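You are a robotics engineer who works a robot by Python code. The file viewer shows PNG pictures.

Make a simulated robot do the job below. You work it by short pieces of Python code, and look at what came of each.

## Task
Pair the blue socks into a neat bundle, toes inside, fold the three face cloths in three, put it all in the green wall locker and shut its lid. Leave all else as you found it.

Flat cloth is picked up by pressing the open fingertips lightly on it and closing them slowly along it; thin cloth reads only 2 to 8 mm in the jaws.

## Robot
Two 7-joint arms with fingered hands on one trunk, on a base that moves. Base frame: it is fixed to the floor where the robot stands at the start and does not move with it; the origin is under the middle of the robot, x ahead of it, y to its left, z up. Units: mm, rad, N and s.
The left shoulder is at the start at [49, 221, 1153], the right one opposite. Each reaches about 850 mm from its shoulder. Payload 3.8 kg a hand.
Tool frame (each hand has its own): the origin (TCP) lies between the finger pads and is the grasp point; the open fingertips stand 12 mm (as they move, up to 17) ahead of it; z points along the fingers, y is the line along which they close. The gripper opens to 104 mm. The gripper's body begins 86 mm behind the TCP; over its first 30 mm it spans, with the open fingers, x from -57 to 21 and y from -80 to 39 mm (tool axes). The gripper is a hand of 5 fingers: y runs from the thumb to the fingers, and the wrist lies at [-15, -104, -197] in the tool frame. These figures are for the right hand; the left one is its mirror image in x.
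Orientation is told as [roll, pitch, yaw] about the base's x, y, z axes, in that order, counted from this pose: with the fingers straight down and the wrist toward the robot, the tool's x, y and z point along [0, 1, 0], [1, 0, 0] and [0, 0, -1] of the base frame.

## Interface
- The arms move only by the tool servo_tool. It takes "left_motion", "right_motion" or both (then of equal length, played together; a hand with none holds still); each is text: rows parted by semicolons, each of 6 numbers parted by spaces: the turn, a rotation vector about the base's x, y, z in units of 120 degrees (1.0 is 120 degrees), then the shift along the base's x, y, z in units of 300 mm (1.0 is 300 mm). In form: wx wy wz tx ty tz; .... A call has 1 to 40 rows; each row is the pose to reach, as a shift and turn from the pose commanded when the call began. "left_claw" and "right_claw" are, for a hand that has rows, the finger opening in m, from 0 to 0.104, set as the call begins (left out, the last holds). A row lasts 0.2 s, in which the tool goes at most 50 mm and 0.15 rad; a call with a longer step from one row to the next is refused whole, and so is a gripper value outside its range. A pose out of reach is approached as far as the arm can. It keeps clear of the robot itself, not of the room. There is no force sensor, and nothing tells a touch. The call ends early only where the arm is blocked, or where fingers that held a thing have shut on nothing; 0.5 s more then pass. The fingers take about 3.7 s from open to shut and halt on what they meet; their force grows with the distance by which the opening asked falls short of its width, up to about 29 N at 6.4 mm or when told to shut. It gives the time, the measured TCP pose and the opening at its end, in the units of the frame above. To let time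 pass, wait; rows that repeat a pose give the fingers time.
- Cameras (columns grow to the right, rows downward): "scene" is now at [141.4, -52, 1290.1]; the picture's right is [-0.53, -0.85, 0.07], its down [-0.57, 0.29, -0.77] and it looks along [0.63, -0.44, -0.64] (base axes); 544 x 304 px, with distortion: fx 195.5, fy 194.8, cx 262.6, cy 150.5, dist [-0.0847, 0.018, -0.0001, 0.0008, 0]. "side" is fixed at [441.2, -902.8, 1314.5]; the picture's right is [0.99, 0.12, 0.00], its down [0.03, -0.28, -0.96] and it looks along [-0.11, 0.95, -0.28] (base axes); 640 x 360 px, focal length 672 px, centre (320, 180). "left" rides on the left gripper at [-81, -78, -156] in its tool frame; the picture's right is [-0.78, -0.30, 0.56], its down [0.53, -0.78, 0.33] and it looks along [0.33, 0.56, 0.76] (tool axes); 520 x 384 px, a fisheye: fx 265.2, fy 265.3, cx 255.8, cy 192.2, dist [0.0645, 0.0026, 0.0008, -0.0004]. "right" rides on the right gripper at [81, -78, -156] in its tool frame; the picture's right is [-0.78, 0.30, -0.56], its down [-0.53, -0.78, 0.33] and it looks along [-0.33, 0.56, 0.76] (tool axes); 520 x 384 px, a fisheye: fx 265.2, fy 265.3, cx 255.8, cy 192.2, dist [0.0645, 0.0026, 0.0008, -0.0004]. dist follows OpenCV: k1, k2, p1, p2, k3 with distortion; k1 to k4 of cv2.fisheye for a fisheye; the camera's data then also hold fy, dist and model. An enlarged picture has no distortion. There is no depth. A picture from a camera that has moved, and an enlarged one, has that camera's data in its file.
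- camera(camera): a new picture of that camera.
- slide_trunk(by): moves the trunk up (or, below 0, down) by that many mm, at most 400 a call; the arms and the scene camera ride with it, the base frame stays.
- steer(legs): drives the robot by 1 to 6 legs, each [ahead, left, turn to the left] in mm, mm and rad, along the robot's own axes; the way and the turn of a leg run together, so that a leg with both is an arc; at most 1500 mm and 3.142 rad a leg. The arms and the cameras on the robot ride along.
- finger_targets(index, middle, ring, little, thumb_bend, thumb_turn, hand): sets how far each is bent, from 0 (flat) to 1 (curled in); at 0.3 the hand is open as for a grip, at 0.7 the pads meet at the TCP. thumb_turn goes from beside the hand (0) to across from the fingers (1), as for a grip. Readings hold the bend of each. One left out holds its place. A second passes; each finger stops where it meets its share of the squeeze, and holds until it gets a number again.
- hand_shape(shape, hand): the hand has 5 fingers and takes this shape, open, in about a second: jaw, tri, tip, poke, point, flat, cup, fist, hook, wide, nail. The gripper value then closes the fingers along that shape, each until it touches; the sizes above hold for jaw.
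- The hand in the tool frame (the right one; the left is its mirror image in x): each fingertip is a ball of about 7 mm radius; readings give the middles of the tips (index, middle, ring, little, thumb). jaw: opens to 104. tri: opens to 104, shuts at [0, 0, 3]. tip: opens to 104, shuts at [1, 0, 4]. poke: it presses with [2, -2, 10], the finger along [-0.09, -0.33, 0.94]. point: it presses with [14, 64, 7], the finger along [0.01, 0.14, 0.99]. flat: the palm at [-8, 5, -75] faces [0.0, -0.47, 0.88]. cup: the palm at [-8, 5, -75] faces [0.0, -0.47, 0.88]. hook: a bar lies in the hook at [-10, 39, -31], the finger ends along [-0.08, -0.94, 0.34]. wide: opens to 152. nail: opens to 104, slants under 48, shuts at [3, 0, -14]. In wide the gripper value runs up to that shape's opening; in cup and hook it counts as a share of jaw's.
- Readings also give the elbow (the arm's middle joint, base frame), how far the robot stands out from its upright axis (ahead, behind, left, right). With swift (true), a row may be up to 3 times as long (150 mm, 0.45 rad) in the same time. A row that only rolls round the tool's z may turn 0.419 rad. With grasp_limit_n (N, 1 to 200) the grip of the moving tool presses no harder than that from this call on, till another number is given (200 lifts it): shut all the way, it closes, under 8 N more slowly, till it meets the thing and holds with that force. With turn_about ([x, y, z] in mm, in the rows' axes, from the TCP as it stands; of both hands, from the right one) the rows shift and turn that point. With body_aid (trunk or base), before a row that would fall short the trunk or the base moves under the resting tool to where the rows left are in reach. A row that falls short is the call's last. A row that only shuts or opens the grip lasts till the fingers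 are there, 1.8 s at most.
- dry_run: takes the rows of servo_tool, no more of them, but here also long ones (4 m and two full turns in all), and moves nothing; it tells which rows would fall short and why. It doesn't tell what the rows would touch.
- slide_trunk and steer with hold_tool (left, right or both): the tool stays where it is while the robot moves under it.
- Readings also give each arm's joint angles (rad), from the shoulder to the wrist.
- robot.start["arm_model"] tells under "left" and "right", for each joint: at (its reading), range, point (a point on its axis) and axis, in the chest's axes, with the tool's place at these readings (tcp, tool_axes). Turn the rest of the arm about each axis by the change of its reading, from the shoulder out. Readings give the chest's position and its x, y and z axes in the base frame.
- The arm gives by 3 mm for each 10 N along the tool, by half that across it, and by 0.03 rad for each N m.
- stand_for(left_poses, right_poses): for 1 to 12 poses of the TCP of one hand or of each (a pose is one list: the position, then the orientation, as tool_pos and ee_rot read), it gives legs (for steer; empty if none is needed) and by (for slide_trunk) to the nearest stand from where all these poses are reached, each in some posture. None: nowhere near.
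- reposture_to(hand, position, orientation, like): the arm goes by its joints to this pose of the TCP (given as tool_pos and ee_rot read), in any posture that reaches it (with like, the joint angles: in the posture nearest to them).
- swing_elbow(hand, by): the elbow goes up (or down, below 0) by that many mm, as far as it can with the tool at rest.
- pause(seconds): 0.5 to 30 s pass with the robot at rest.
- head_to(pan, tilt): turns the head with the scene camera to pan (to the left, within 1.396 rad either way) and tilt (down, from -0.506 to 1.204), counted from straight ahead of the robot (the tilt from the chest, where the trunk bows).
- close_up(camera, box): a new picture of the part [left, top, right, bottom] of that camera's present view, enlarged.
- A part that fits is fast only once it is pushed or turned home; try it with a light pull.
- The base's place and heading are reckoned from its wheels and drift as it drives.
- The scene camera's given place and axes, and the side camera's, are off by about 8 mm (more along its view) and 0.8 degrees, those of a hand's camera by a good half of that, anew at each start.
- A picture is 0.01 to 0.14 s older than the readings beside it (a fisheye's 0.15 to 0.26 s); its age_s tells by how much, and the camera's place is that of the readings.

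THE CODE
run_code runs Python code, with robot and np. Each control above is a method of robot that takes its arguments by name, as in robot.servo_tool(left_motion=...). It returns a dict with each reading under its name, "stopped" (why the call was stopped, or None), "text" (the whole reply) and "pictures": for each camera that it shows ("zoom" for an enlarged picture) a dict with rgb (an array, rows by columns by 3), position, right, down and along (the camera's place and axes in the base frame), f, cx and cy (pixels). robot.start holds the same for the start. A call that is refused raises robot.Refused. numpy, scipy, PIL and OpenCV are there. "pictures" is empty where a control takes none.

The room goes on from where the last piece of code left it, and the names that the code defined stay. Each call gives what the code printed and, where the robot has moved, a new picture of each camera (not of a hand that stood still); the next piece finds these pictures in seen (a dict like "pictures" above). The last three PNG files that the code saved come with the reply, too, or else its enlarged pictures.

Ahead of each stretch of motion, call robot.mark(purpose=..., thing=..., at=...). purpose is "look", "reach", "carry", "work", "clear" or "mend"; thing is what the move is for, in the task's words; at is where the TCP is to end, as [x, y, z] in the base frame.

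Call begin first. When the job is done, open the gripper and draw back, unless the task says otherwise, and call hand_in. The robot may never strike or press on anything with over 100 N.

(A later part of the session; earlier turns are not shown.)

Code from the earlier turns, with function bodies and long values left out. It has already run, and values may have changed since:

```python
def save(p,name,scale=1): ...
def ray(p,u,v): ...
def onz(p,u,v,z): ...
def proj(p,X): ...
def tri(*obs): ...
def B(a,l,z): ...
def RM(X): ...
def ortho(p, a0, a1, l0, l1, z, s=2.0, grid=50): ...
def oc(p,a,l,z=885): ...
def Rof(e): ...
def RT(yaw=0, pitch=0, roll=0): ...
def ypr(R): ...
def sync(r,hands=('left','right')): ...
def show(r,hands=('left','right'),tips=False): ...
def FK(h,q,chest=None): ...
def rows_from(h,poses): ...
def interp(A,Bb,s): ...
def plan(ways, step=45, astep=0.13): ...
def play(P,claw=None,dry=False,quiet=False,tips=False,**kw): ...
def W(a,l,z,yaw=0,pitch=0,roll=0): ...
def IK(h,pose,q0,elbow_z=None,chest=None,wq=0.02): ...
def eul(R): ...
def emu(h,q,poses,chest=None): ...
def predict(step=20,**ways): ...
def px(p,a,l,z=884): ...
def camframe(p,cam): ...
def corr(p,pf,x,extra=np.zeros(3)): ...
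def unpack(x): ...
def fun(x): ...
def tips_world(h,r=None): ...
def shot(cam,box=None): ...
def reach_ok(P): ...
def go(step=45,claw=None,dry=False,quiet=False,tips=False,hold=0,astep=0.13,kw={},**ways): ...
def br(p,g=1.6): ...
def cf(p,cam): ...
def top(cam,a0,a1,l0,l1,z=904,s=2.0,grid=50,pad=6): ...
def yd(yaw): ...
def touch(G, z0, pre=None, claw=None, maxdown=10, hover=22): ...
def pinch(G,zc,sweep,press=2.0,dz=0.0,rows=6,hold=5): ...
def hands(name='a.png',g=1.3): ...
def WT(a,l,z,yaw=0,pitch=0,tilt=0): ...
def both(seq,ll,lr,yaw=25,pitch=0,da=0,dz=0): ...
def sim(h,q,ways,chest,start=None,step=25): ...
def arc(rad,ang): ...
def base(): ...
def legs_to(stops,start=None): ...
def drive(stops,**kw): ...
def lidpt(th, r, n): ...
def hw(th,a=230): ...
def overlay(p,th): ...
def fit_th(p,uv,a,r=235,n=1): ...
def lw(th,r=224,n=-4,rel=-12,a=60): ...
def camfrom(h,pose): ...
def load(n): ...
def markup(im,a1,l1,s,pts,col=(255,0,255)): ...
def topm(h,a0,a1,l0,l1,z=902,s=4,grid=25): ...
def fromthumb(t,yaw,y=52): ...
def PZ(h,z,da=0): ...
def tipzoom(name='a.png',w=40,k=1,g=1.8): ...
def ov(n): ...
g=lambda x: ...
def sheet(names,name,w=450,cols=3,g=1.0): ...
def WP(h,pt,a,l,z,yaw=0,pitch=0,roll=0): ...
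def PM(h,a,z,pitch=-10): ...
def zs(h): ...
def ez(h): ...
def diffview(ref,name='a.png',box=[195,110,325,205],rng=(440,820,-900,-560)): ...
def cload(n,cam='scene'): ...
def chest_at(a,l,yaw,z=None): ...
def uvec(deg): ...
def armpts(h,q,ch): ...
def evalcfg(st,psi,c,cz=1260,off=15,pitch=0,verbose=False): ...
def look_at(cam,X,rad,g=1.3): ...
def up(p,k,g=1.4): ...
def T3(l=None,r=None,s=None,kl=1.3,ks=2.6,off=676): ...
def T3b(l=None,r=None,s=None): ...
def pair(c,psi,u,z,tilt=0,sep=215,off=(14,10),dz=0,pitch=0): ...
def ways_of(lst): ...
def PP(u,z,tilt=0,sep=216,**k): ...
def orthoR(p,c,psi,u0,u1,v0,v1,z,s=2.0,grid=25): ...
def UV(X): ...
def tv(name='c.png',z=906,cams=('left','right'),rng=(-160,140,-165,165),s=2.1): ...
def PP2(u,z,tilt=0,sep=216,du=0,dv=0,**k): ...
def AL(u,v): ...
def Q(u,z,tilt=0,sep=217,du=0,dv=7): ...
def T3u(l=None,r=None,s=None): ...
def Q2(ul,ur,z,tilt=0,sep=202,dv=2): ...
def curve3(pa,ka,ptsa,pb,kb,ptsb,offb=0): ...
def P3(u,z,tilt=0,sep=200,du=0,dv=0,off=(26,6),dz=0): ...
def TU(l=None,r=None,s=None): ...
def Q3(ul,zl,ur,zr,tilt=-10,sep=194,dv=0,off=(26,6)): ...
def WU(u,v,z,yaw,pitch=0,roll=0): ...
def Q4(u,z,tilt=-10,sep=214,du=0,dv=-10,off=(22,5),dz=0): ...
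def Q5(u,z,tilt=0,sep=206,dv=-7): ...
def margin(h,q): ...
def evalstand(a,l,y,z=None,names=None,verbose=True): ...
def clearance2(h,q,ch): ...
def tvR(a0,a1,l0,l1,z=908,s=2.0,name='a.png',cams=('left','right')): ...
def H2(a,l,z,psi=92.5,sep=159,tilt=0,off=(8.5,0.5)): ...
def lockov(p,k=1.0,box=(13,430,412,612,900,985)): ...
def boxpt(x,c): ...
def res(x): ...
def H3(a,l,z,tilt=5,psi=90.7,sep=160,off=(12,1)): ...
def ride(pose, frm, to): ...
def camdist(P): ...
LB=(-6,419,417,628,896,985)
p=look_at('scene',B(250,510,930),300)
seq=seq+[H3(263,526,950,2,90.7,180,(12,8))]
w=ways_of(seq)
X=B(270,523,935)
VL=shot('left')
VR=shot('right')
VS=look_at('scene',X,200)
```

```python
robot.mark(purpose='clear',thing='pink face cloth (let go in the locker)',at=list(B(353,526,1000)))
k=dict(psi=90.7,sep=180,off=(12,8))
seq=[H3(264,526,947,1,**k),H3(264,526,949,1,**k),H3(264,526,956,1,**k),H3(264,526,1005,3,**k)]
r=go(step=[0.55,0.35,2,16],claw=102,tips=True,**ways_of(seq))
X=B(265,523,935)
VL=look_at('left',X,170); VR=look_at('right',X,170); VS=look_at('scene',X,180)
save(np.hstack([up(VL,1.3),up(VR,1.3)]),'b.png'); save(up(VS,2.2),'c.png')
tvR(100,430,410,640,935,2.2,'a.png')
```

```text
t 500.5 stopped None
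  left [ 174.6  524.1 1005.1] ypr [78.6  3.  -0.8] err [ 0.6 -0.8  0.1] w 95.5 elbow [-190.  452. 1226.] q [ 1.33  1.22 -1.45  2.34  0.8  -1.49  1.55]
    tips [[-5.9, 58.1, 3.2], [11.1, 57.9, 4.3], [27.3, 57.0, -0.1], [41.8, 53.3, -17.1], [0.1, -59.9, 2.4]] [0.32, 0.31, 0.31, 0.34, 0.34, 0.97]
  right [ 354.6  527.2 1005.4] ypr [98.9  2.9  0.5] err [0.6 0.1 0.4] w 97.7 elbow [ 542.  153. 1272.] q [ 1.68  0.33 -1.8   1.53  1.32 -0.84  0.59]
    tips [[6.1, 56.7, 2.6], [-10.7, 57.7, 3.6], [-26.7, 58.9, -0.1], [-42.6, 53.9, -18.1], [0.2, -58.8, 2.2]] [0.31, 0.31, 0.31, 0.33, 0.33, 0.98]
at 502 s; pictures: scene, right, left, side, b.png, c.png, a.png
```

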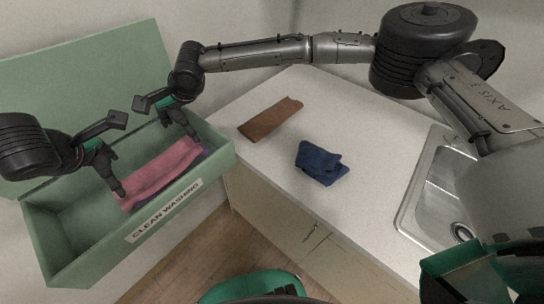

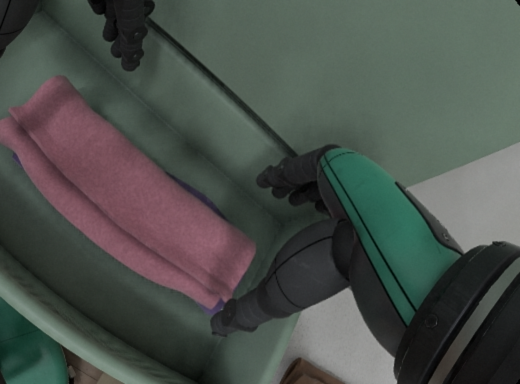

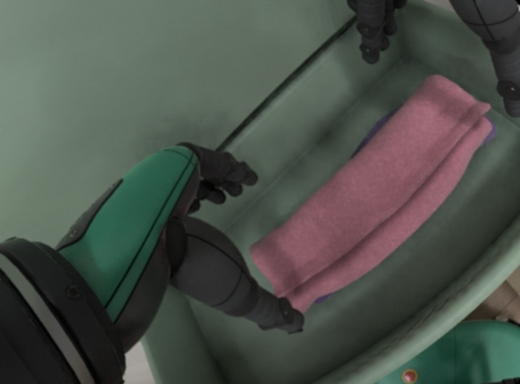

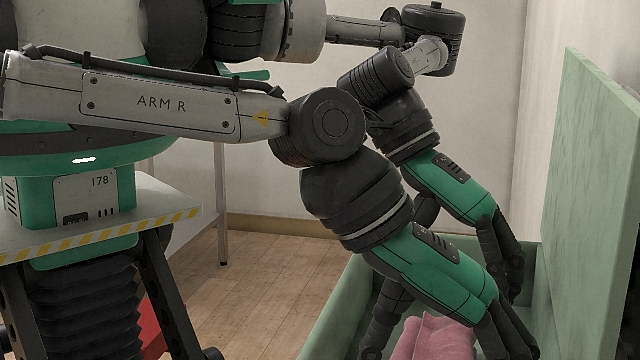

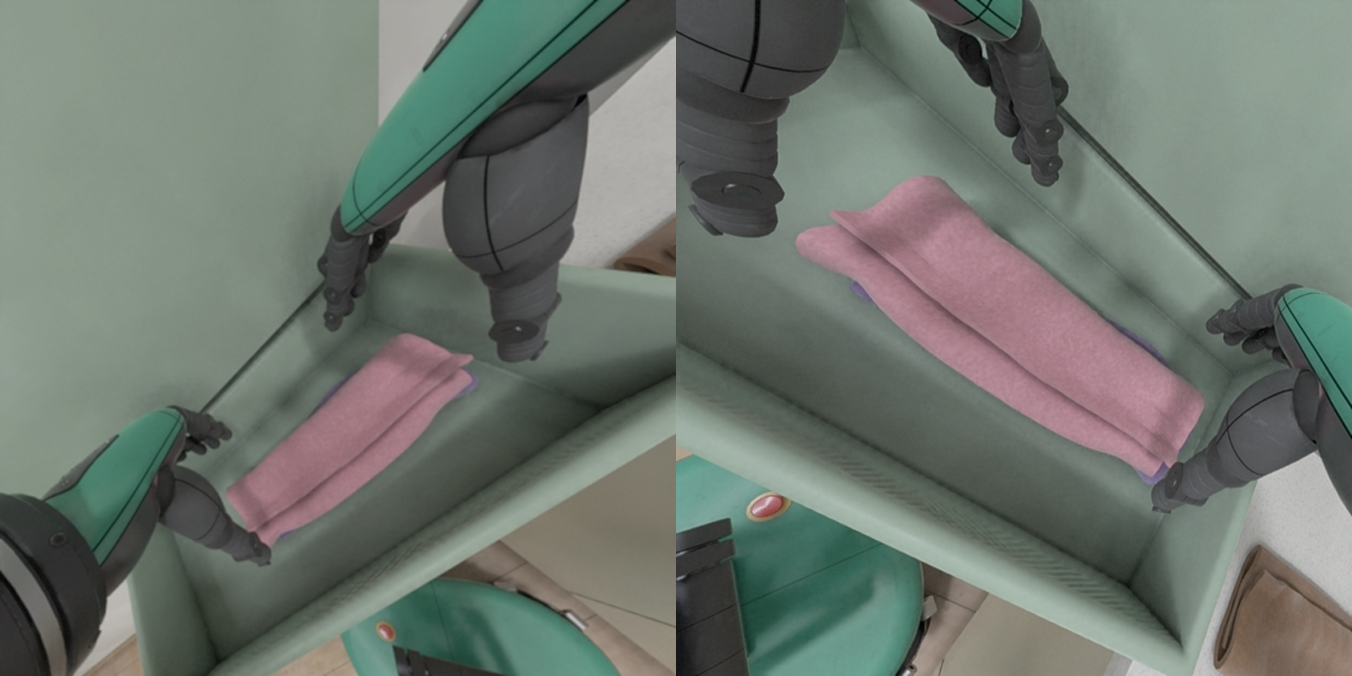

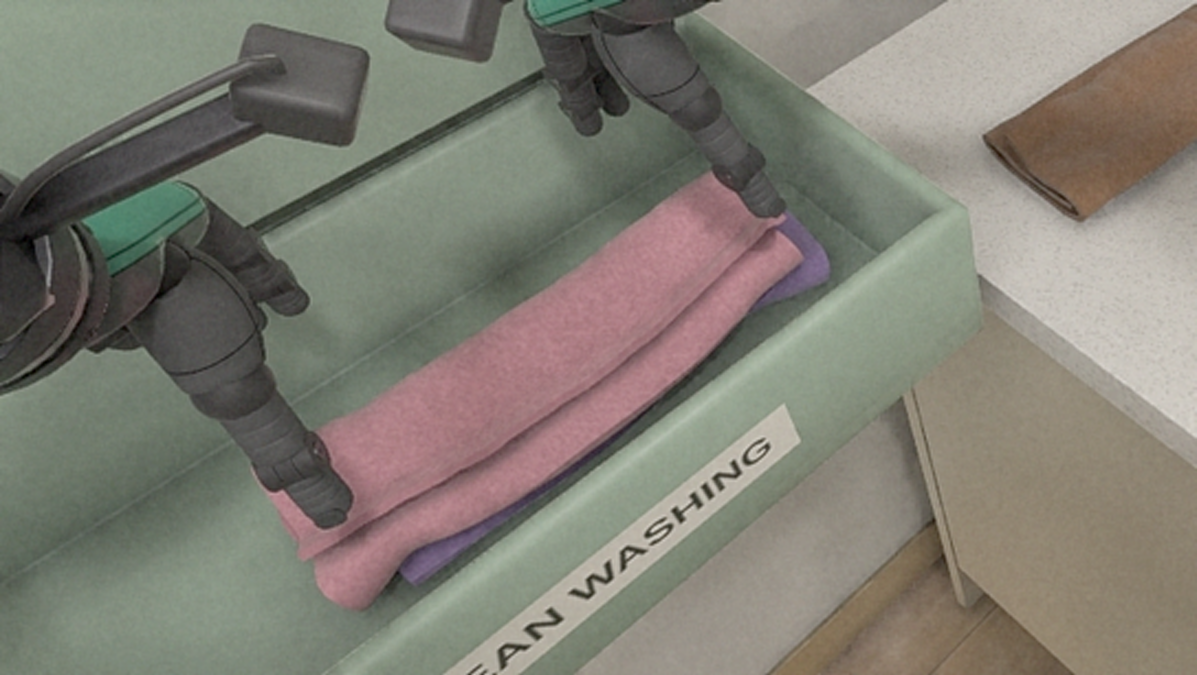

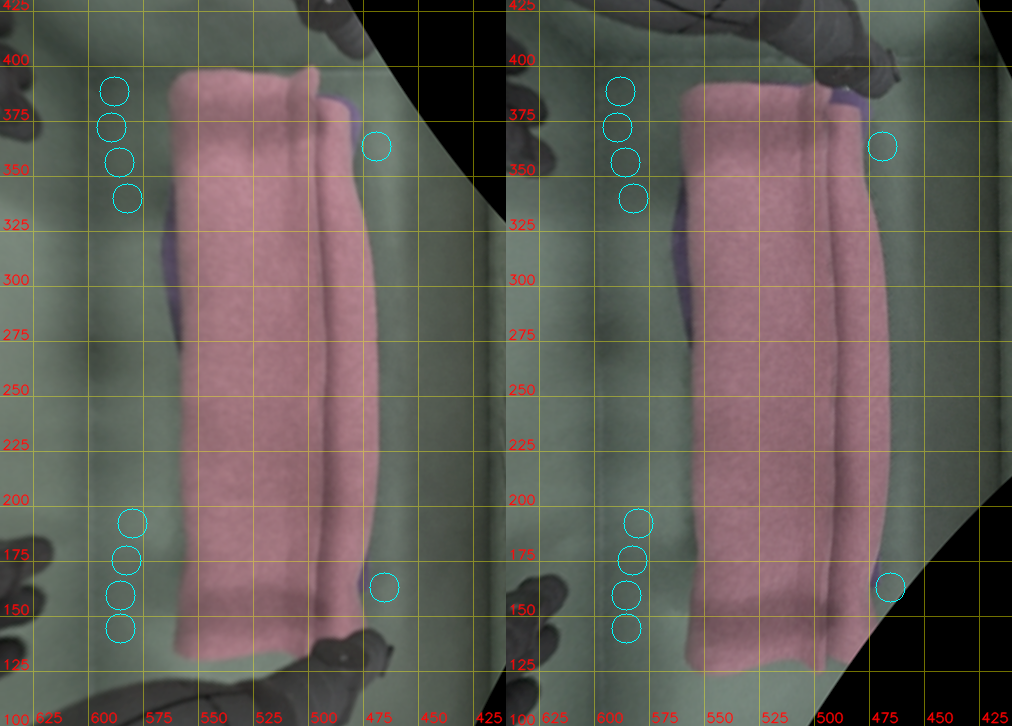

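```python
def T22(l=None,r=None,s=None): return T3(l,r,s,ks=2.2)
print('flap corner R',T22((472,357),None,(786,220)),T22((472,357),(1175,462),None))
print('flap corner L',T22(None,(831,213),(300,558)))
ps=shot('side',[370,280,520,360]); save(up(ps,1.6),'a.png')
print(ps['rgb'].shape,RM(ps['position']))
for z in (930,945,960,985):
    print(z,[ (proj(ps,B(a_,525,z)[None])[0]*1.6).round() for a_ in (135,260,390)])
```

```text
flap corner R (array([374.9, 487.8, 964. ]), [2.4, 2.4]) (array([382.1, 491.5, 957.8]), [1.0, 1.0])
flap corner L (array([130.8, 495.5, 946.5]), [2.3, 2.3])
(360, 640, 3) [ 838.42879999  553.84332382 1314.5       ]
930 [array([506., 379.]), array([445., 804.]), array([ 352., 1442.])]
945 [array([511., 299.]), array([450., 712.]), array([ 358., 1334.])]
960 [array([516., 218.]), array([455., 619.]), array([ 364., 1225.])]
985 [array([524.,  80.]), array([464., 461.]), array([ 373., 1038.])]
at 504 s; pictures: a.png
```

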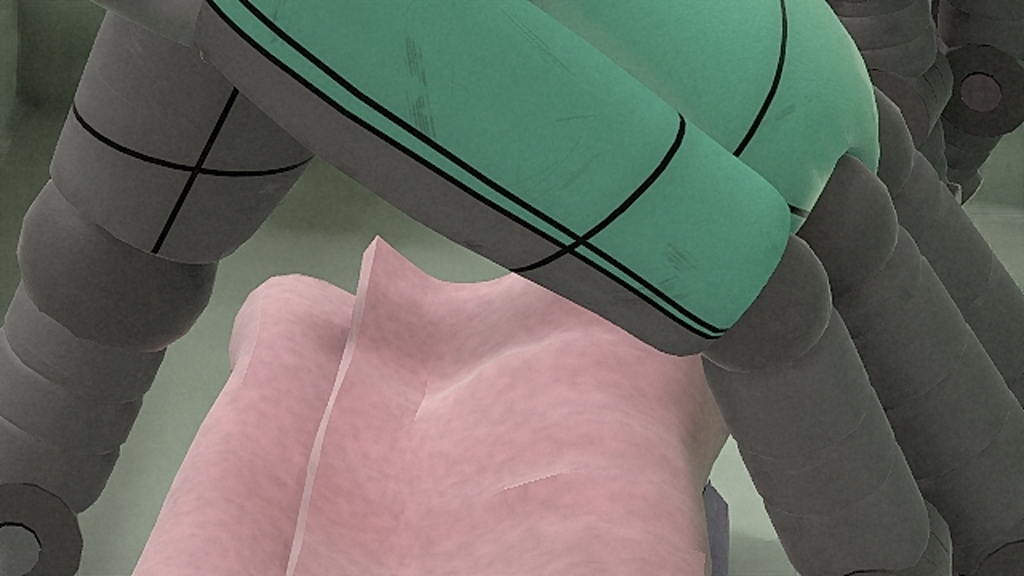

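```python
seq=[H3(275,522,1040,5,90,180,(13,8)),H3(400,495,1055,5,89,180,(13,8)),H3(560,455,1045,3,87,181,(12,8)),H3(628,441,990,0,86.7,182,(10,8)),H3(630,441,962,0,86.7,182,(10,8))]
w=ways_of(seq); predict(**w)
robot.mark(purpose='reach',thing='brown face cloth (folded)',at=list(B(721,436,923)))
r=go(step=[25,45,45,35,16],claw=104,**w)
tvR(470,800,350,530,914,2.3,'a.png')
```

```text
left end q [ 1.39 -0.15 -1.59  1.03  0.73 -1.48  1.62] elbow [ 176.  390. 1197.] min z 1197.0 l range 390.0 494.0 max q2 1.21 q6 -1.7 q4 2.33
right end q [ 1.44  0.77 -1.59  1.    1.9  -0.82 -0.61] elbow [ 604.   41. 1220.] min z 1220.0 l range 33.0 151.0 max q2 0.8 q6 -0.94 q4 1.54
t 507.7 stopped None
  left [540.8 445.9 962. ] ypr [76.7 -0.1  0. ] err [ 1.6 -0.3  0. ] w 103.6 elbow [ 177.  389. 1199.] q [ 1.4  -0.16 -1.6   1.03  0.73 -1.48  1.62]
  right [721.7 435.4 961. ] ypr [94.9  0.2 -0. ] err [ 0.9 -0.3 -1. ] w 98.0 elbow [ 604.   42. 1218.] q [ 1.43  0.76 -1.57  0.99  1.88 -0.83 -0.61]
at 508 s; pictures: scene, right, left, side, a.png
```

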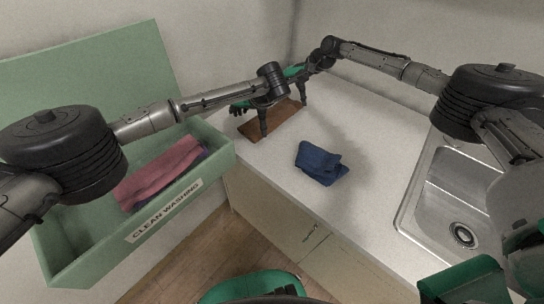

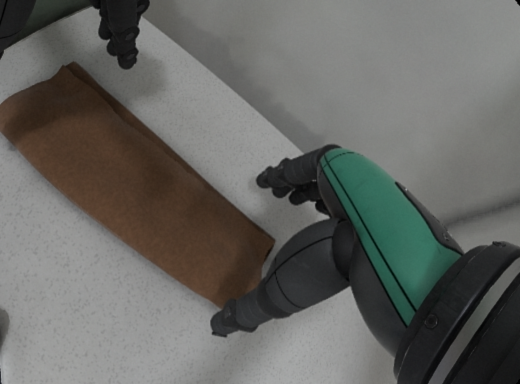

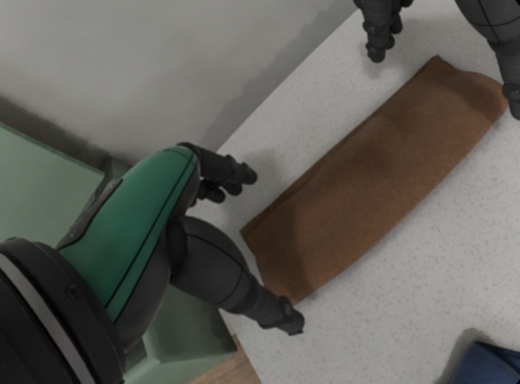

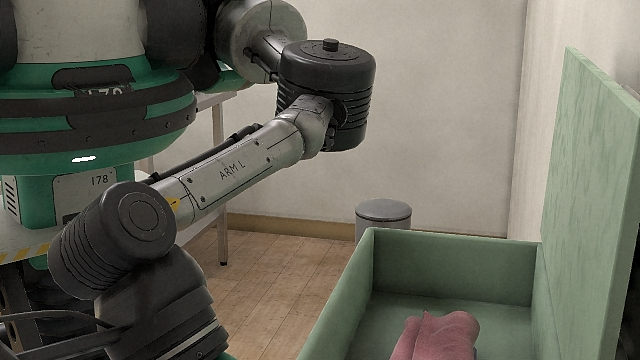

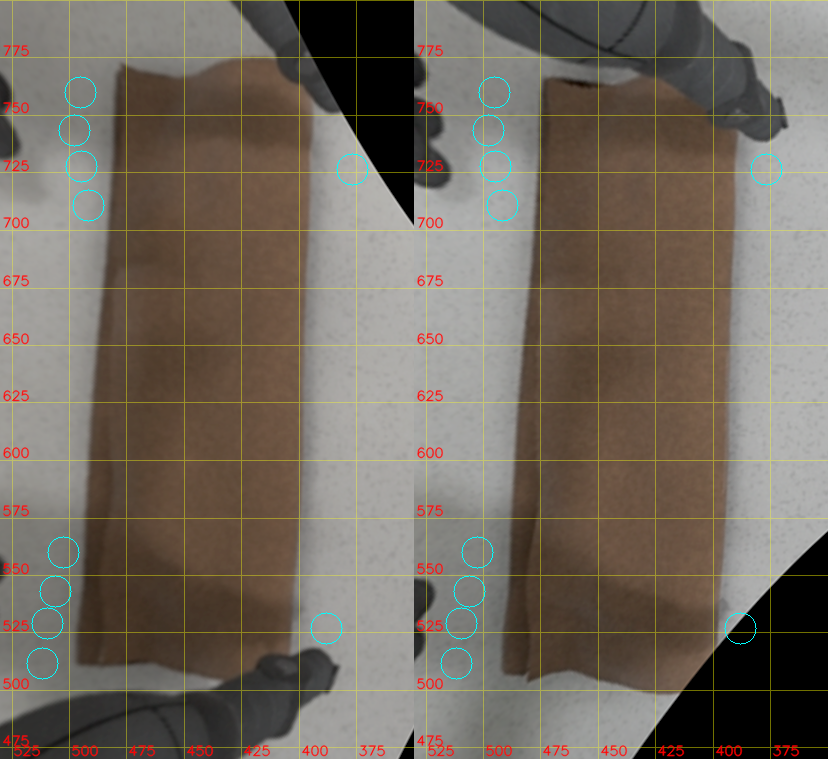

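```python
PL=(545,448); PR=(726,435); YL,YR=77,95
r=go(left=[W(*PL,938,YL),W(*PL,923.5,YL)],right=[W(*PR,938,YR),W(*PR,923.5,YR)],step=[14,7],quiet=True)
show(r)
r=go(left=[W(*PL,923.5,YL)],right=[W(*PR,923.5,YR)],claw=36,hold=2,tips=True)
X=B(635,440,930)
VL=shot('left'); VR=shot('right'); VS=look_at('scene',X,170)
save(np.hstack([up(VL,1.3),up(VR,1.3)]),'b.png'); save(up(VS,2.2),'c.png')
```

```text
t 511.5 stopped None
  left [545.8 448.  923.4] ypr [77.2  0.   0. ] err [ 0.8 -0.  -0.1] w 103.6 elbow [ 184.  373. 1181.] q [ 1.33 -0.21 -1.62  0.9   0.69 -1.4   1.62]
  right [726.5 434.4 923.2] ypr [94.8  0.2 -0.1] err [ 0.5 -0.6 -0.3] w 98.0 elbow [ 596.   51. 1199.] q [ 1.35  0.71 -1.54  0.9   1.91 -0.8  -0.7 ]
t 514.6 stopped None
  left [545.3 447.8 924. ] ypr [77.2  0.   0. ] err [ 0.3 -0.2  0.5] w 17.0 elbow [ 184.  373. 1181.] q [ 1.33 -0.21 -1.62  0.9   0.69 -1.4   1.62]
    tips [[-5.6, 15.1, 5.2], [11.3, 16.5, 3.8], [27.8, 9.9, 1.1], [42.5, 10.8, -11.7], [0.4, -17.9, 3.0]] [0.63, 0.63, 0.68, 0.69, 0.62, 1.0]
  right [727.2 434.7 923.9] ypr [94.8  0.2 -0.1] err [ 1.2 -0.3  0.4] w 16.6 elbow [ 596.   52. 1199.] q [ 1.35  0.71 -1.54  0.89  1.91 -0.8  -0.7 ]
    tips [[6.6, 17.3, 4.0], [-11.4, 16.5, 4.1], [-27.0, 11.4, 1.0], [-41.3, 13.1, -12.4], [1.1, -15.0, 2.6]] [0.62, 0.63, 0.67, 0.67, 0.64, 1.0]
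at 515 s; pictures: scene, right, left, side, b.png, c.png
```

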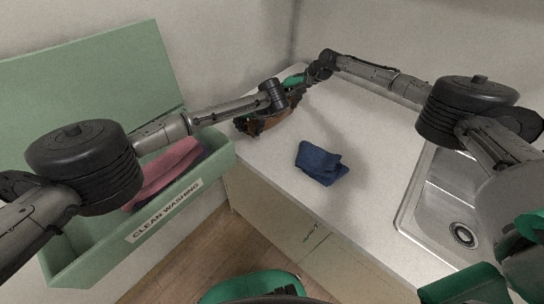

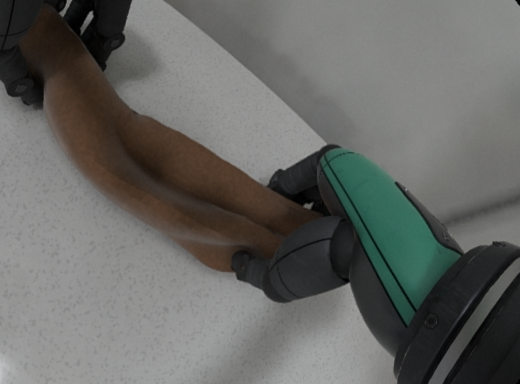

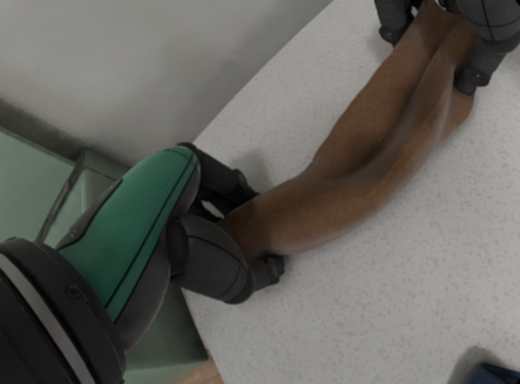

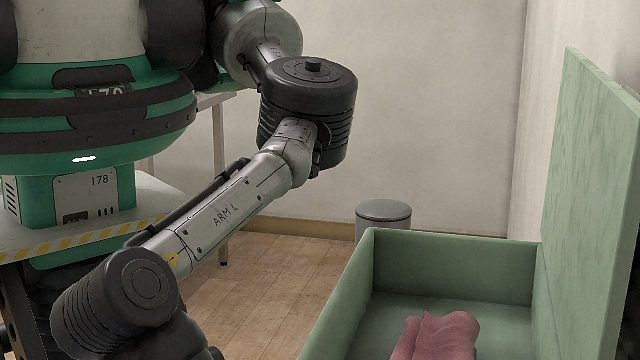

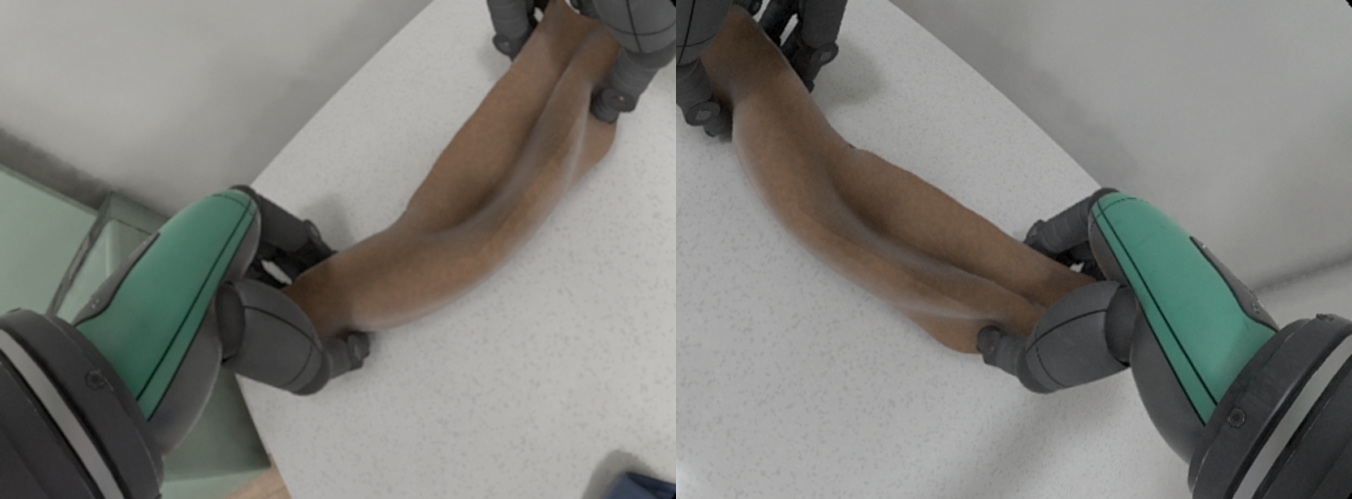

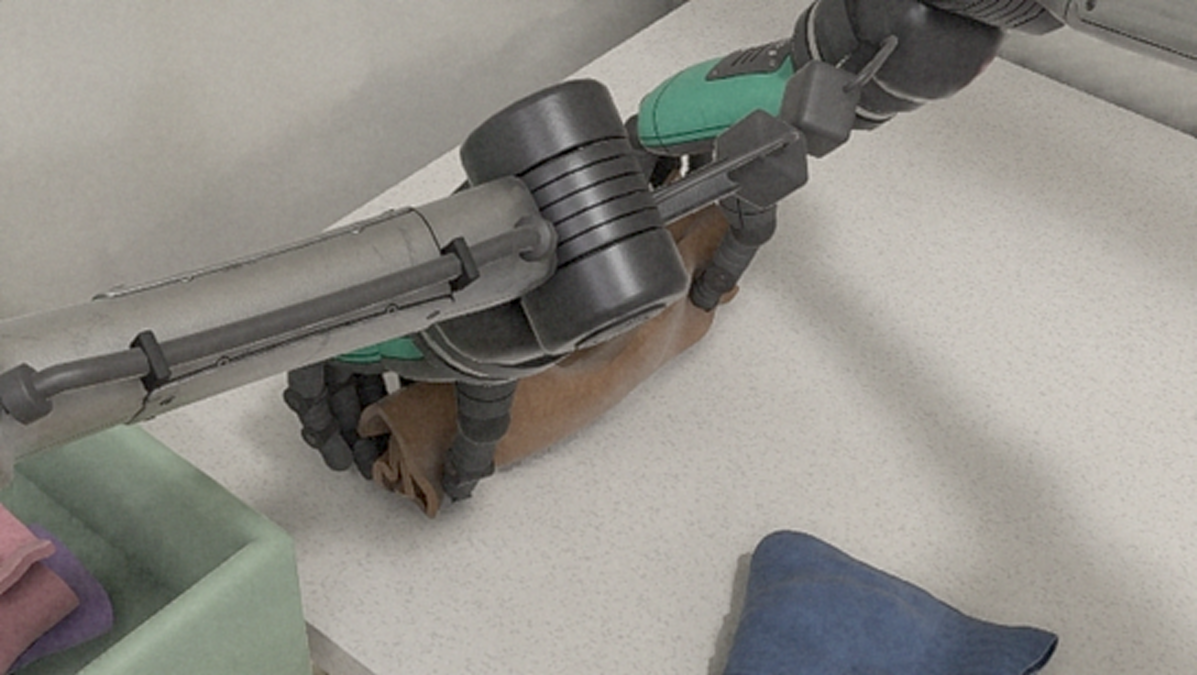

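```python
robot.mark(purpose='carry',thing='brown face cloth',at=list(B(353,521,972)))
k=dict(sep=181.5,off=(11,9))
seq=[H3(635.5,441.5,945,0,86,181.5,(9,9)),H3(620,446,1005,2,86.5,**k),H3(560,462,1056,5,87,**k),H3(400,500,1060,6,89,**k),H3(285,519,1050,6,90.7,**k),H3(263,521,1020,4,90.7,**k),H3(263,521,978,1,90.7,**k)]
w=ways_of(seq); predict(**w); print(min(camdist(plan(w,30))))
r=go(step=[9,24,34,42,36,22,14],tips=True,**w)
X=B(270,523,955)
VL=shot('left'); VR=shot('right'); VS=look_at('scene',X,200)
save(np.hstack([up(VL,1.3),up(VR,1.3)]),'b.png'); save(up(VS,2.2),'c.png')
```

```text
left end q [ 1.24  1.2  -1.48  2.35  0.66 -1.49  1.62] elbow [-187.  452. 1214.] min z 1185.0 l range 376.0 493.0 max q2 1.22 q6 -1.72 q4 2.35
right end q [ 1.62  0.35 -1.82  1.56  1.22 -0.78  0.64] elbow [ 546.  148. 1256.] min z 1203.0 l range 45.0 151.0 max q2 0.76 q6 -1.02 q4 1.56
45
t 519.7 stopped None
  left [172.6 519.2 977.8] ypr [79.5  1.1  0. ] err [ 0.4 -0.7 -0.2] w 11.8 elbow [-186.  453. 1217.] q [ 1.27  1.2  -1.51  2.35  0.67 -1.49  1.63]
    tips [[-5.6, 12.5, 4.3], [11.3, 12.8, 4.4], [26.6, 6.7, 1.4], [41.8, 8.7, -11.8], [-0.7, -17.2, 2.9]] [0.65, 0.65, 0.7, 0.7, 0.64, 1.0]
  right [355.  522.  977.4] ypr [99.7  1.1  0.2] err [ 1.3 -0.1 -0.6] w 11.5 elbow [ 545.  150. 1263.] q [ 1.65  0.34 -1.85  1.56  1.24 -0.76  0.65]
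    tips [[6.2, 13.2, 3.9], [-11.0, 12.2, 3.3], [-26.7, 8.5, 1.2], [-43.3, 9.8, -12.2], [1.3, -13.9, 3.1]] [0.65, 0.66, 0.7, 0.7, 0.66, 1.0]
at 520 s; pictures: scene, right, left, side, b.png, c.png
```

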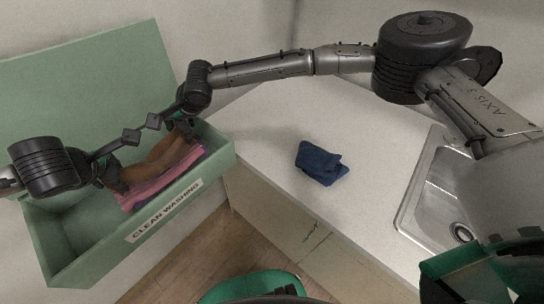

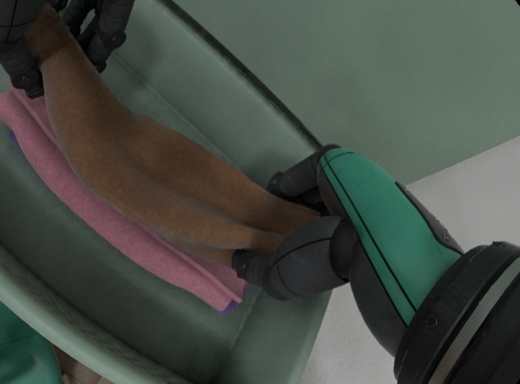

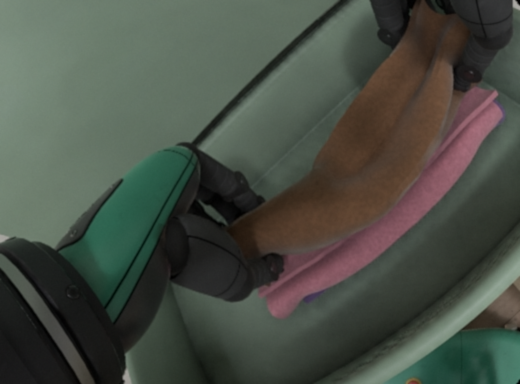

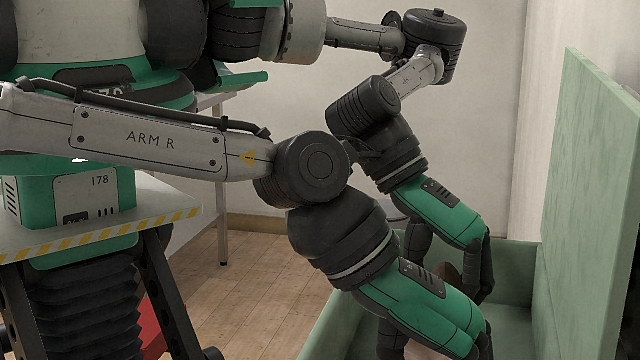

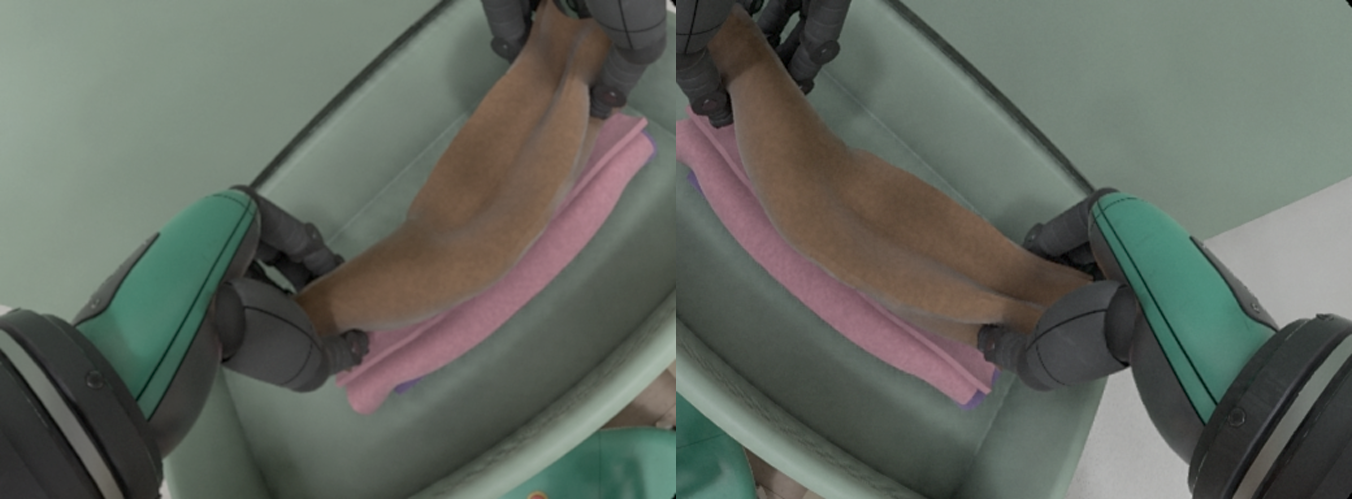

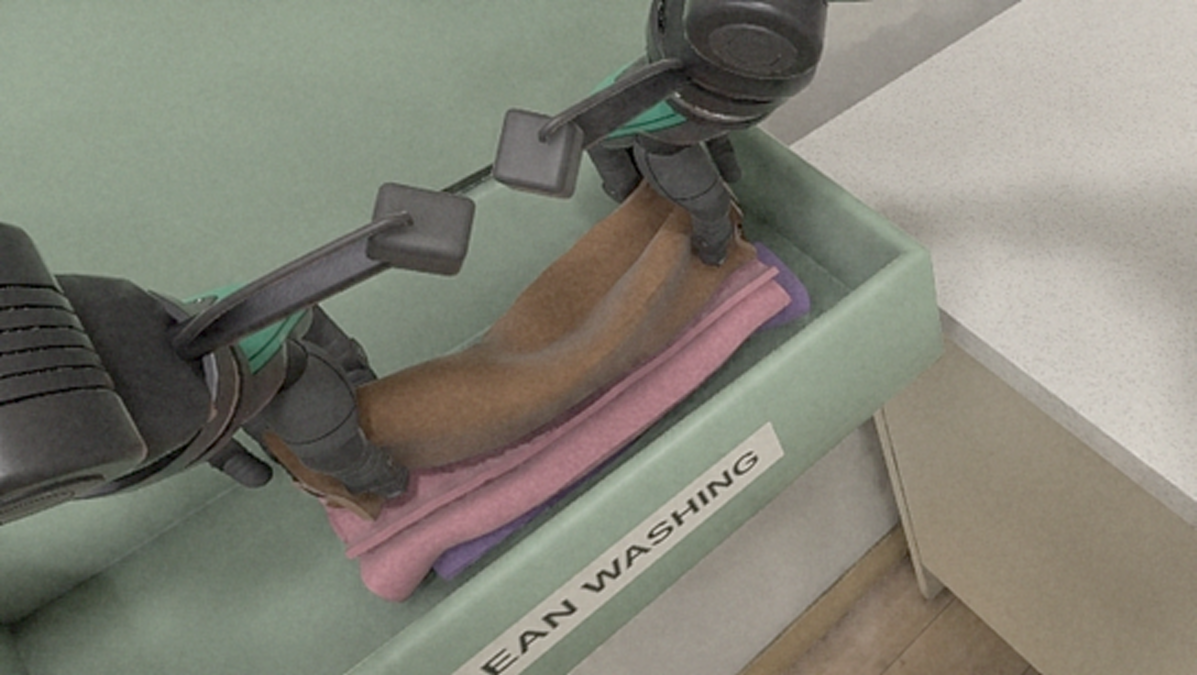

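```python
r=go(step=5,quiet=True,**ways_of([H3(263,518,974,0,90.7,**k)]))
robot.mark(purpose='clear',thing='brown face cloth (let go in the locker)',at=list(B(353,518,1025)))
seq=[H3(263,518,976,0,90.7,**k),H3(263,518,983,0,90.7,**k),H3(263,519,1022,3,90.7,**k)]
r=go(step=[0.18,2,14],claw=100,tips=True,**ways_of(seq))
X=B(265,520,955)
VL=look_at('left',X,170); VR=look_at('right',X,170); VS=look_at('scene',X,180)
save(np.hstack([up(VL,1.3),up(VR,1.3)]),'b.png'); save(up(VS,2.2),'c.png')
tvR(100,430,410,640,960,2.2,'a.png')
```

```text
t 525.4 stopped None
  left [ 172.2  516.9 1022. ] ypr [79.5  2.8 -0.7] err [-0. -1.  0.] w 96.9 elbow [-190.  452. 1230.] q [ 1.34  1.22 -1.42  2.37  0.84 -1.55  1.57]
    tips [[-5.5, 57.3, 3.3], [11.1, 57.3, 3.6], [26.5, 56.3, 0.3], [43.0, 55.4, -18.2], [0.0, -58.5, 2.0]] [0.31, 0.32, 0.32, 0.33, 0.34, 0.98]
  right [ 355.4  520.  1021.5] ypr [99.7  2.8  0.4] err [ 1.6 -0.1 -0.5] w 97.7 elbow [ 547.  147. 1281.] q [ 1.71  0.35 -1.79  1.57  1.35 -0.86  0.58]
    tips [[6.4, 57.5, 2.3], [-10.7, 57.1, 3.5], [-27.2, 56.9, 0.5], [-42.9, 55.7, -18.9], [-0.4, -57.3, 1.9]] [0.31, 0.31, 0.32, 0.32, 0.33, 0.98]
at 525 s; pictures: scene, right, left, side, b.png, c.png, a.png
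```

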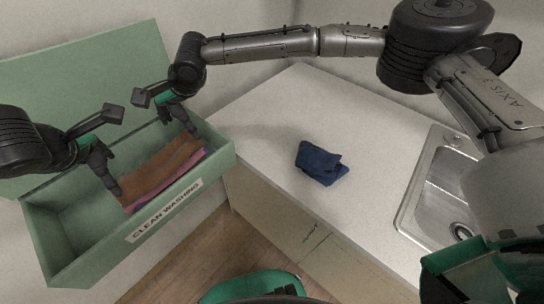

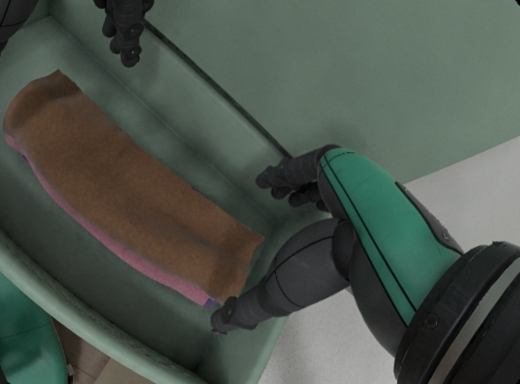

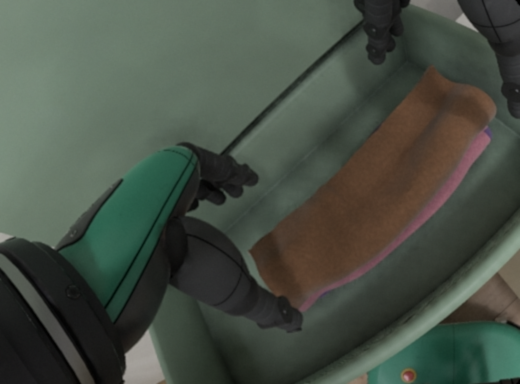

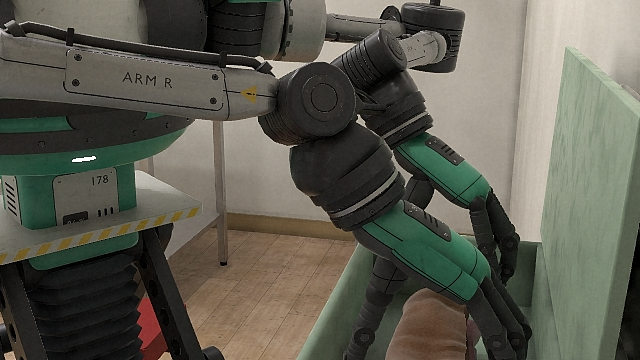

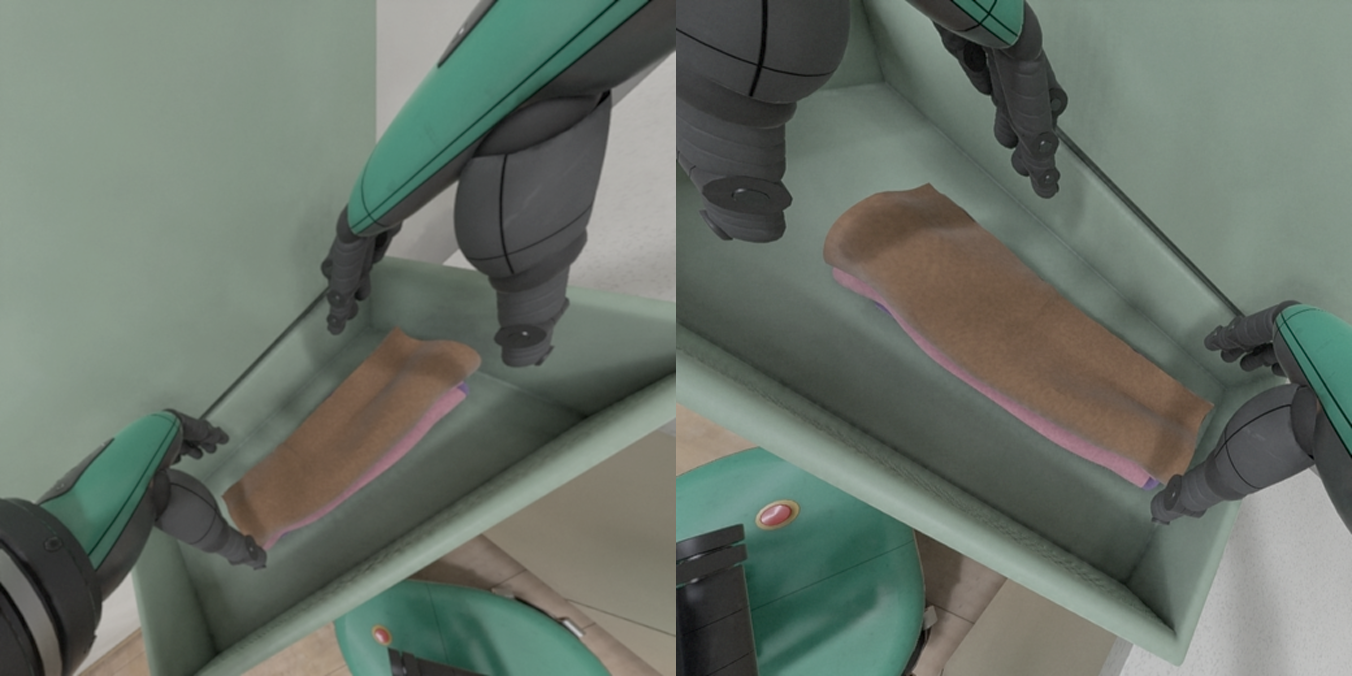

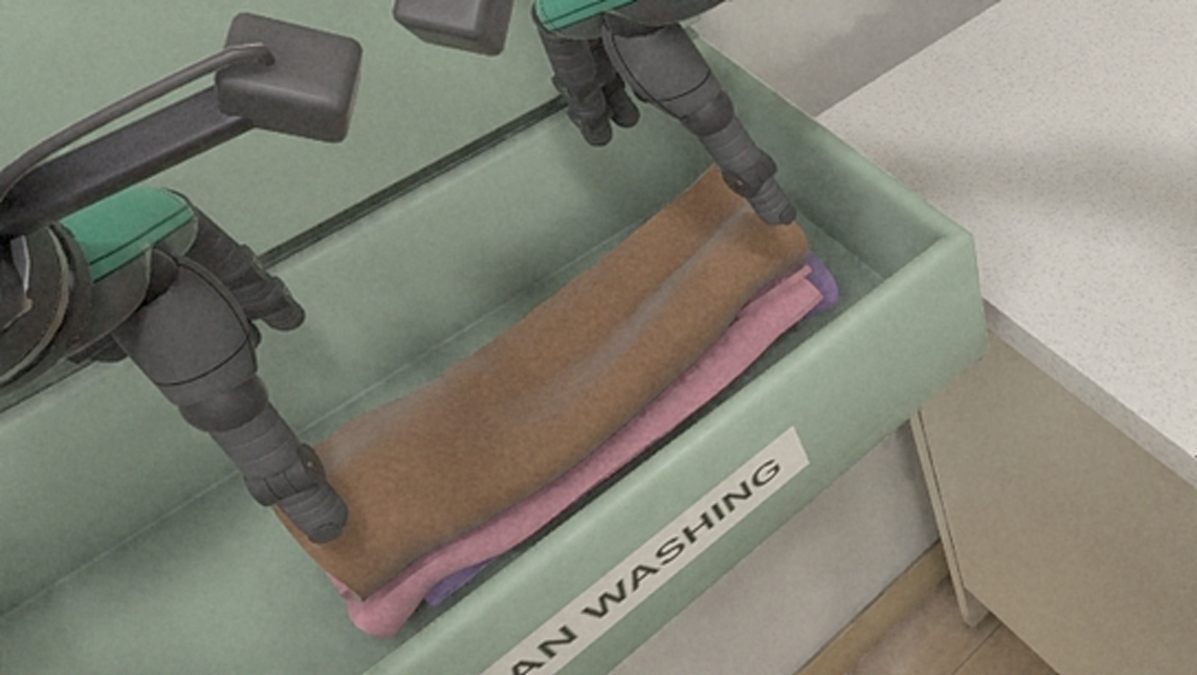

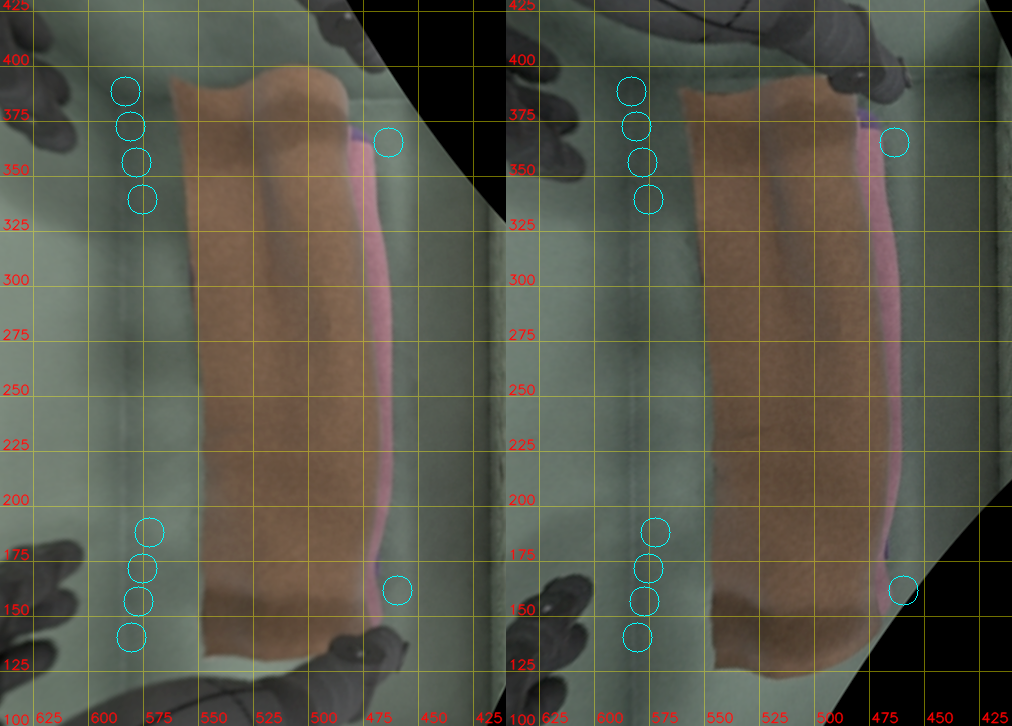

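```python
robot.mark(purpose='work',thing='folded face cloths (pat the stack flat)',at=list(B(350,519,968)))
def pat(z,t=0): return {'left':W(176,510,z,79,t),'right':W(350,519,z,100,t)}
r=go(step=[1.8,8,6,6],claw=32,tips=True,**ways_of([pat(1005,1),pat(985),pat(968)]+[pat(968)]))
X=B(265,520,955)
VL=shot('left'); VR=shot('right'); VS=look_at('scene',X,180)
save(np.hstack([up(VL,1.3),up(VR,1.3)]),'b.png'); save(up(VS,2.2),'c.png')
```

```text
t 529.3 stopped None
  left [176.6 510.  968. ] ypr [79.   0.  -0.1] err [ 0.6 -0.   0. ] w 33.7 elbow [-182.  453. 1208.] q [ 1.22  1.18 -1.51  2.37  0.61 -1.5   1.66]
    tips [[-5.5, 22.2, 3.8], [11.6, 23.2, 2.5], [27.3, 23.6, 1.2], [42.1, 26.5, -11.7], [0.2, -23.7, 2.4]] [0.58, 0.58, 0.58, 0.57, 0.57, 1.0]
  right [351.2 519.  967.4] ypr [ 1.002e+02 -1.000e-01  0.000e+00] err [ 1.2 -0.  -0.6] w 32.9 elbow [ 548.  148. 1258.] q [ 1.64  0.35 -1.87  1.59  1.18 -0.73  0.69]
    tips [[6.1, 22.9, 4.0], [-10.5, 23.4, 2.3], [-26.9, 24.7, 0.0], [-43.5, 25.9, -12.4], [-0.4, -23.1, 3.3]] [0.58, 0.58, 0.58, 0.57, 0.57, 1.0]
at 529 s; pictures: scene, right, left, side, b.png, c.png
```

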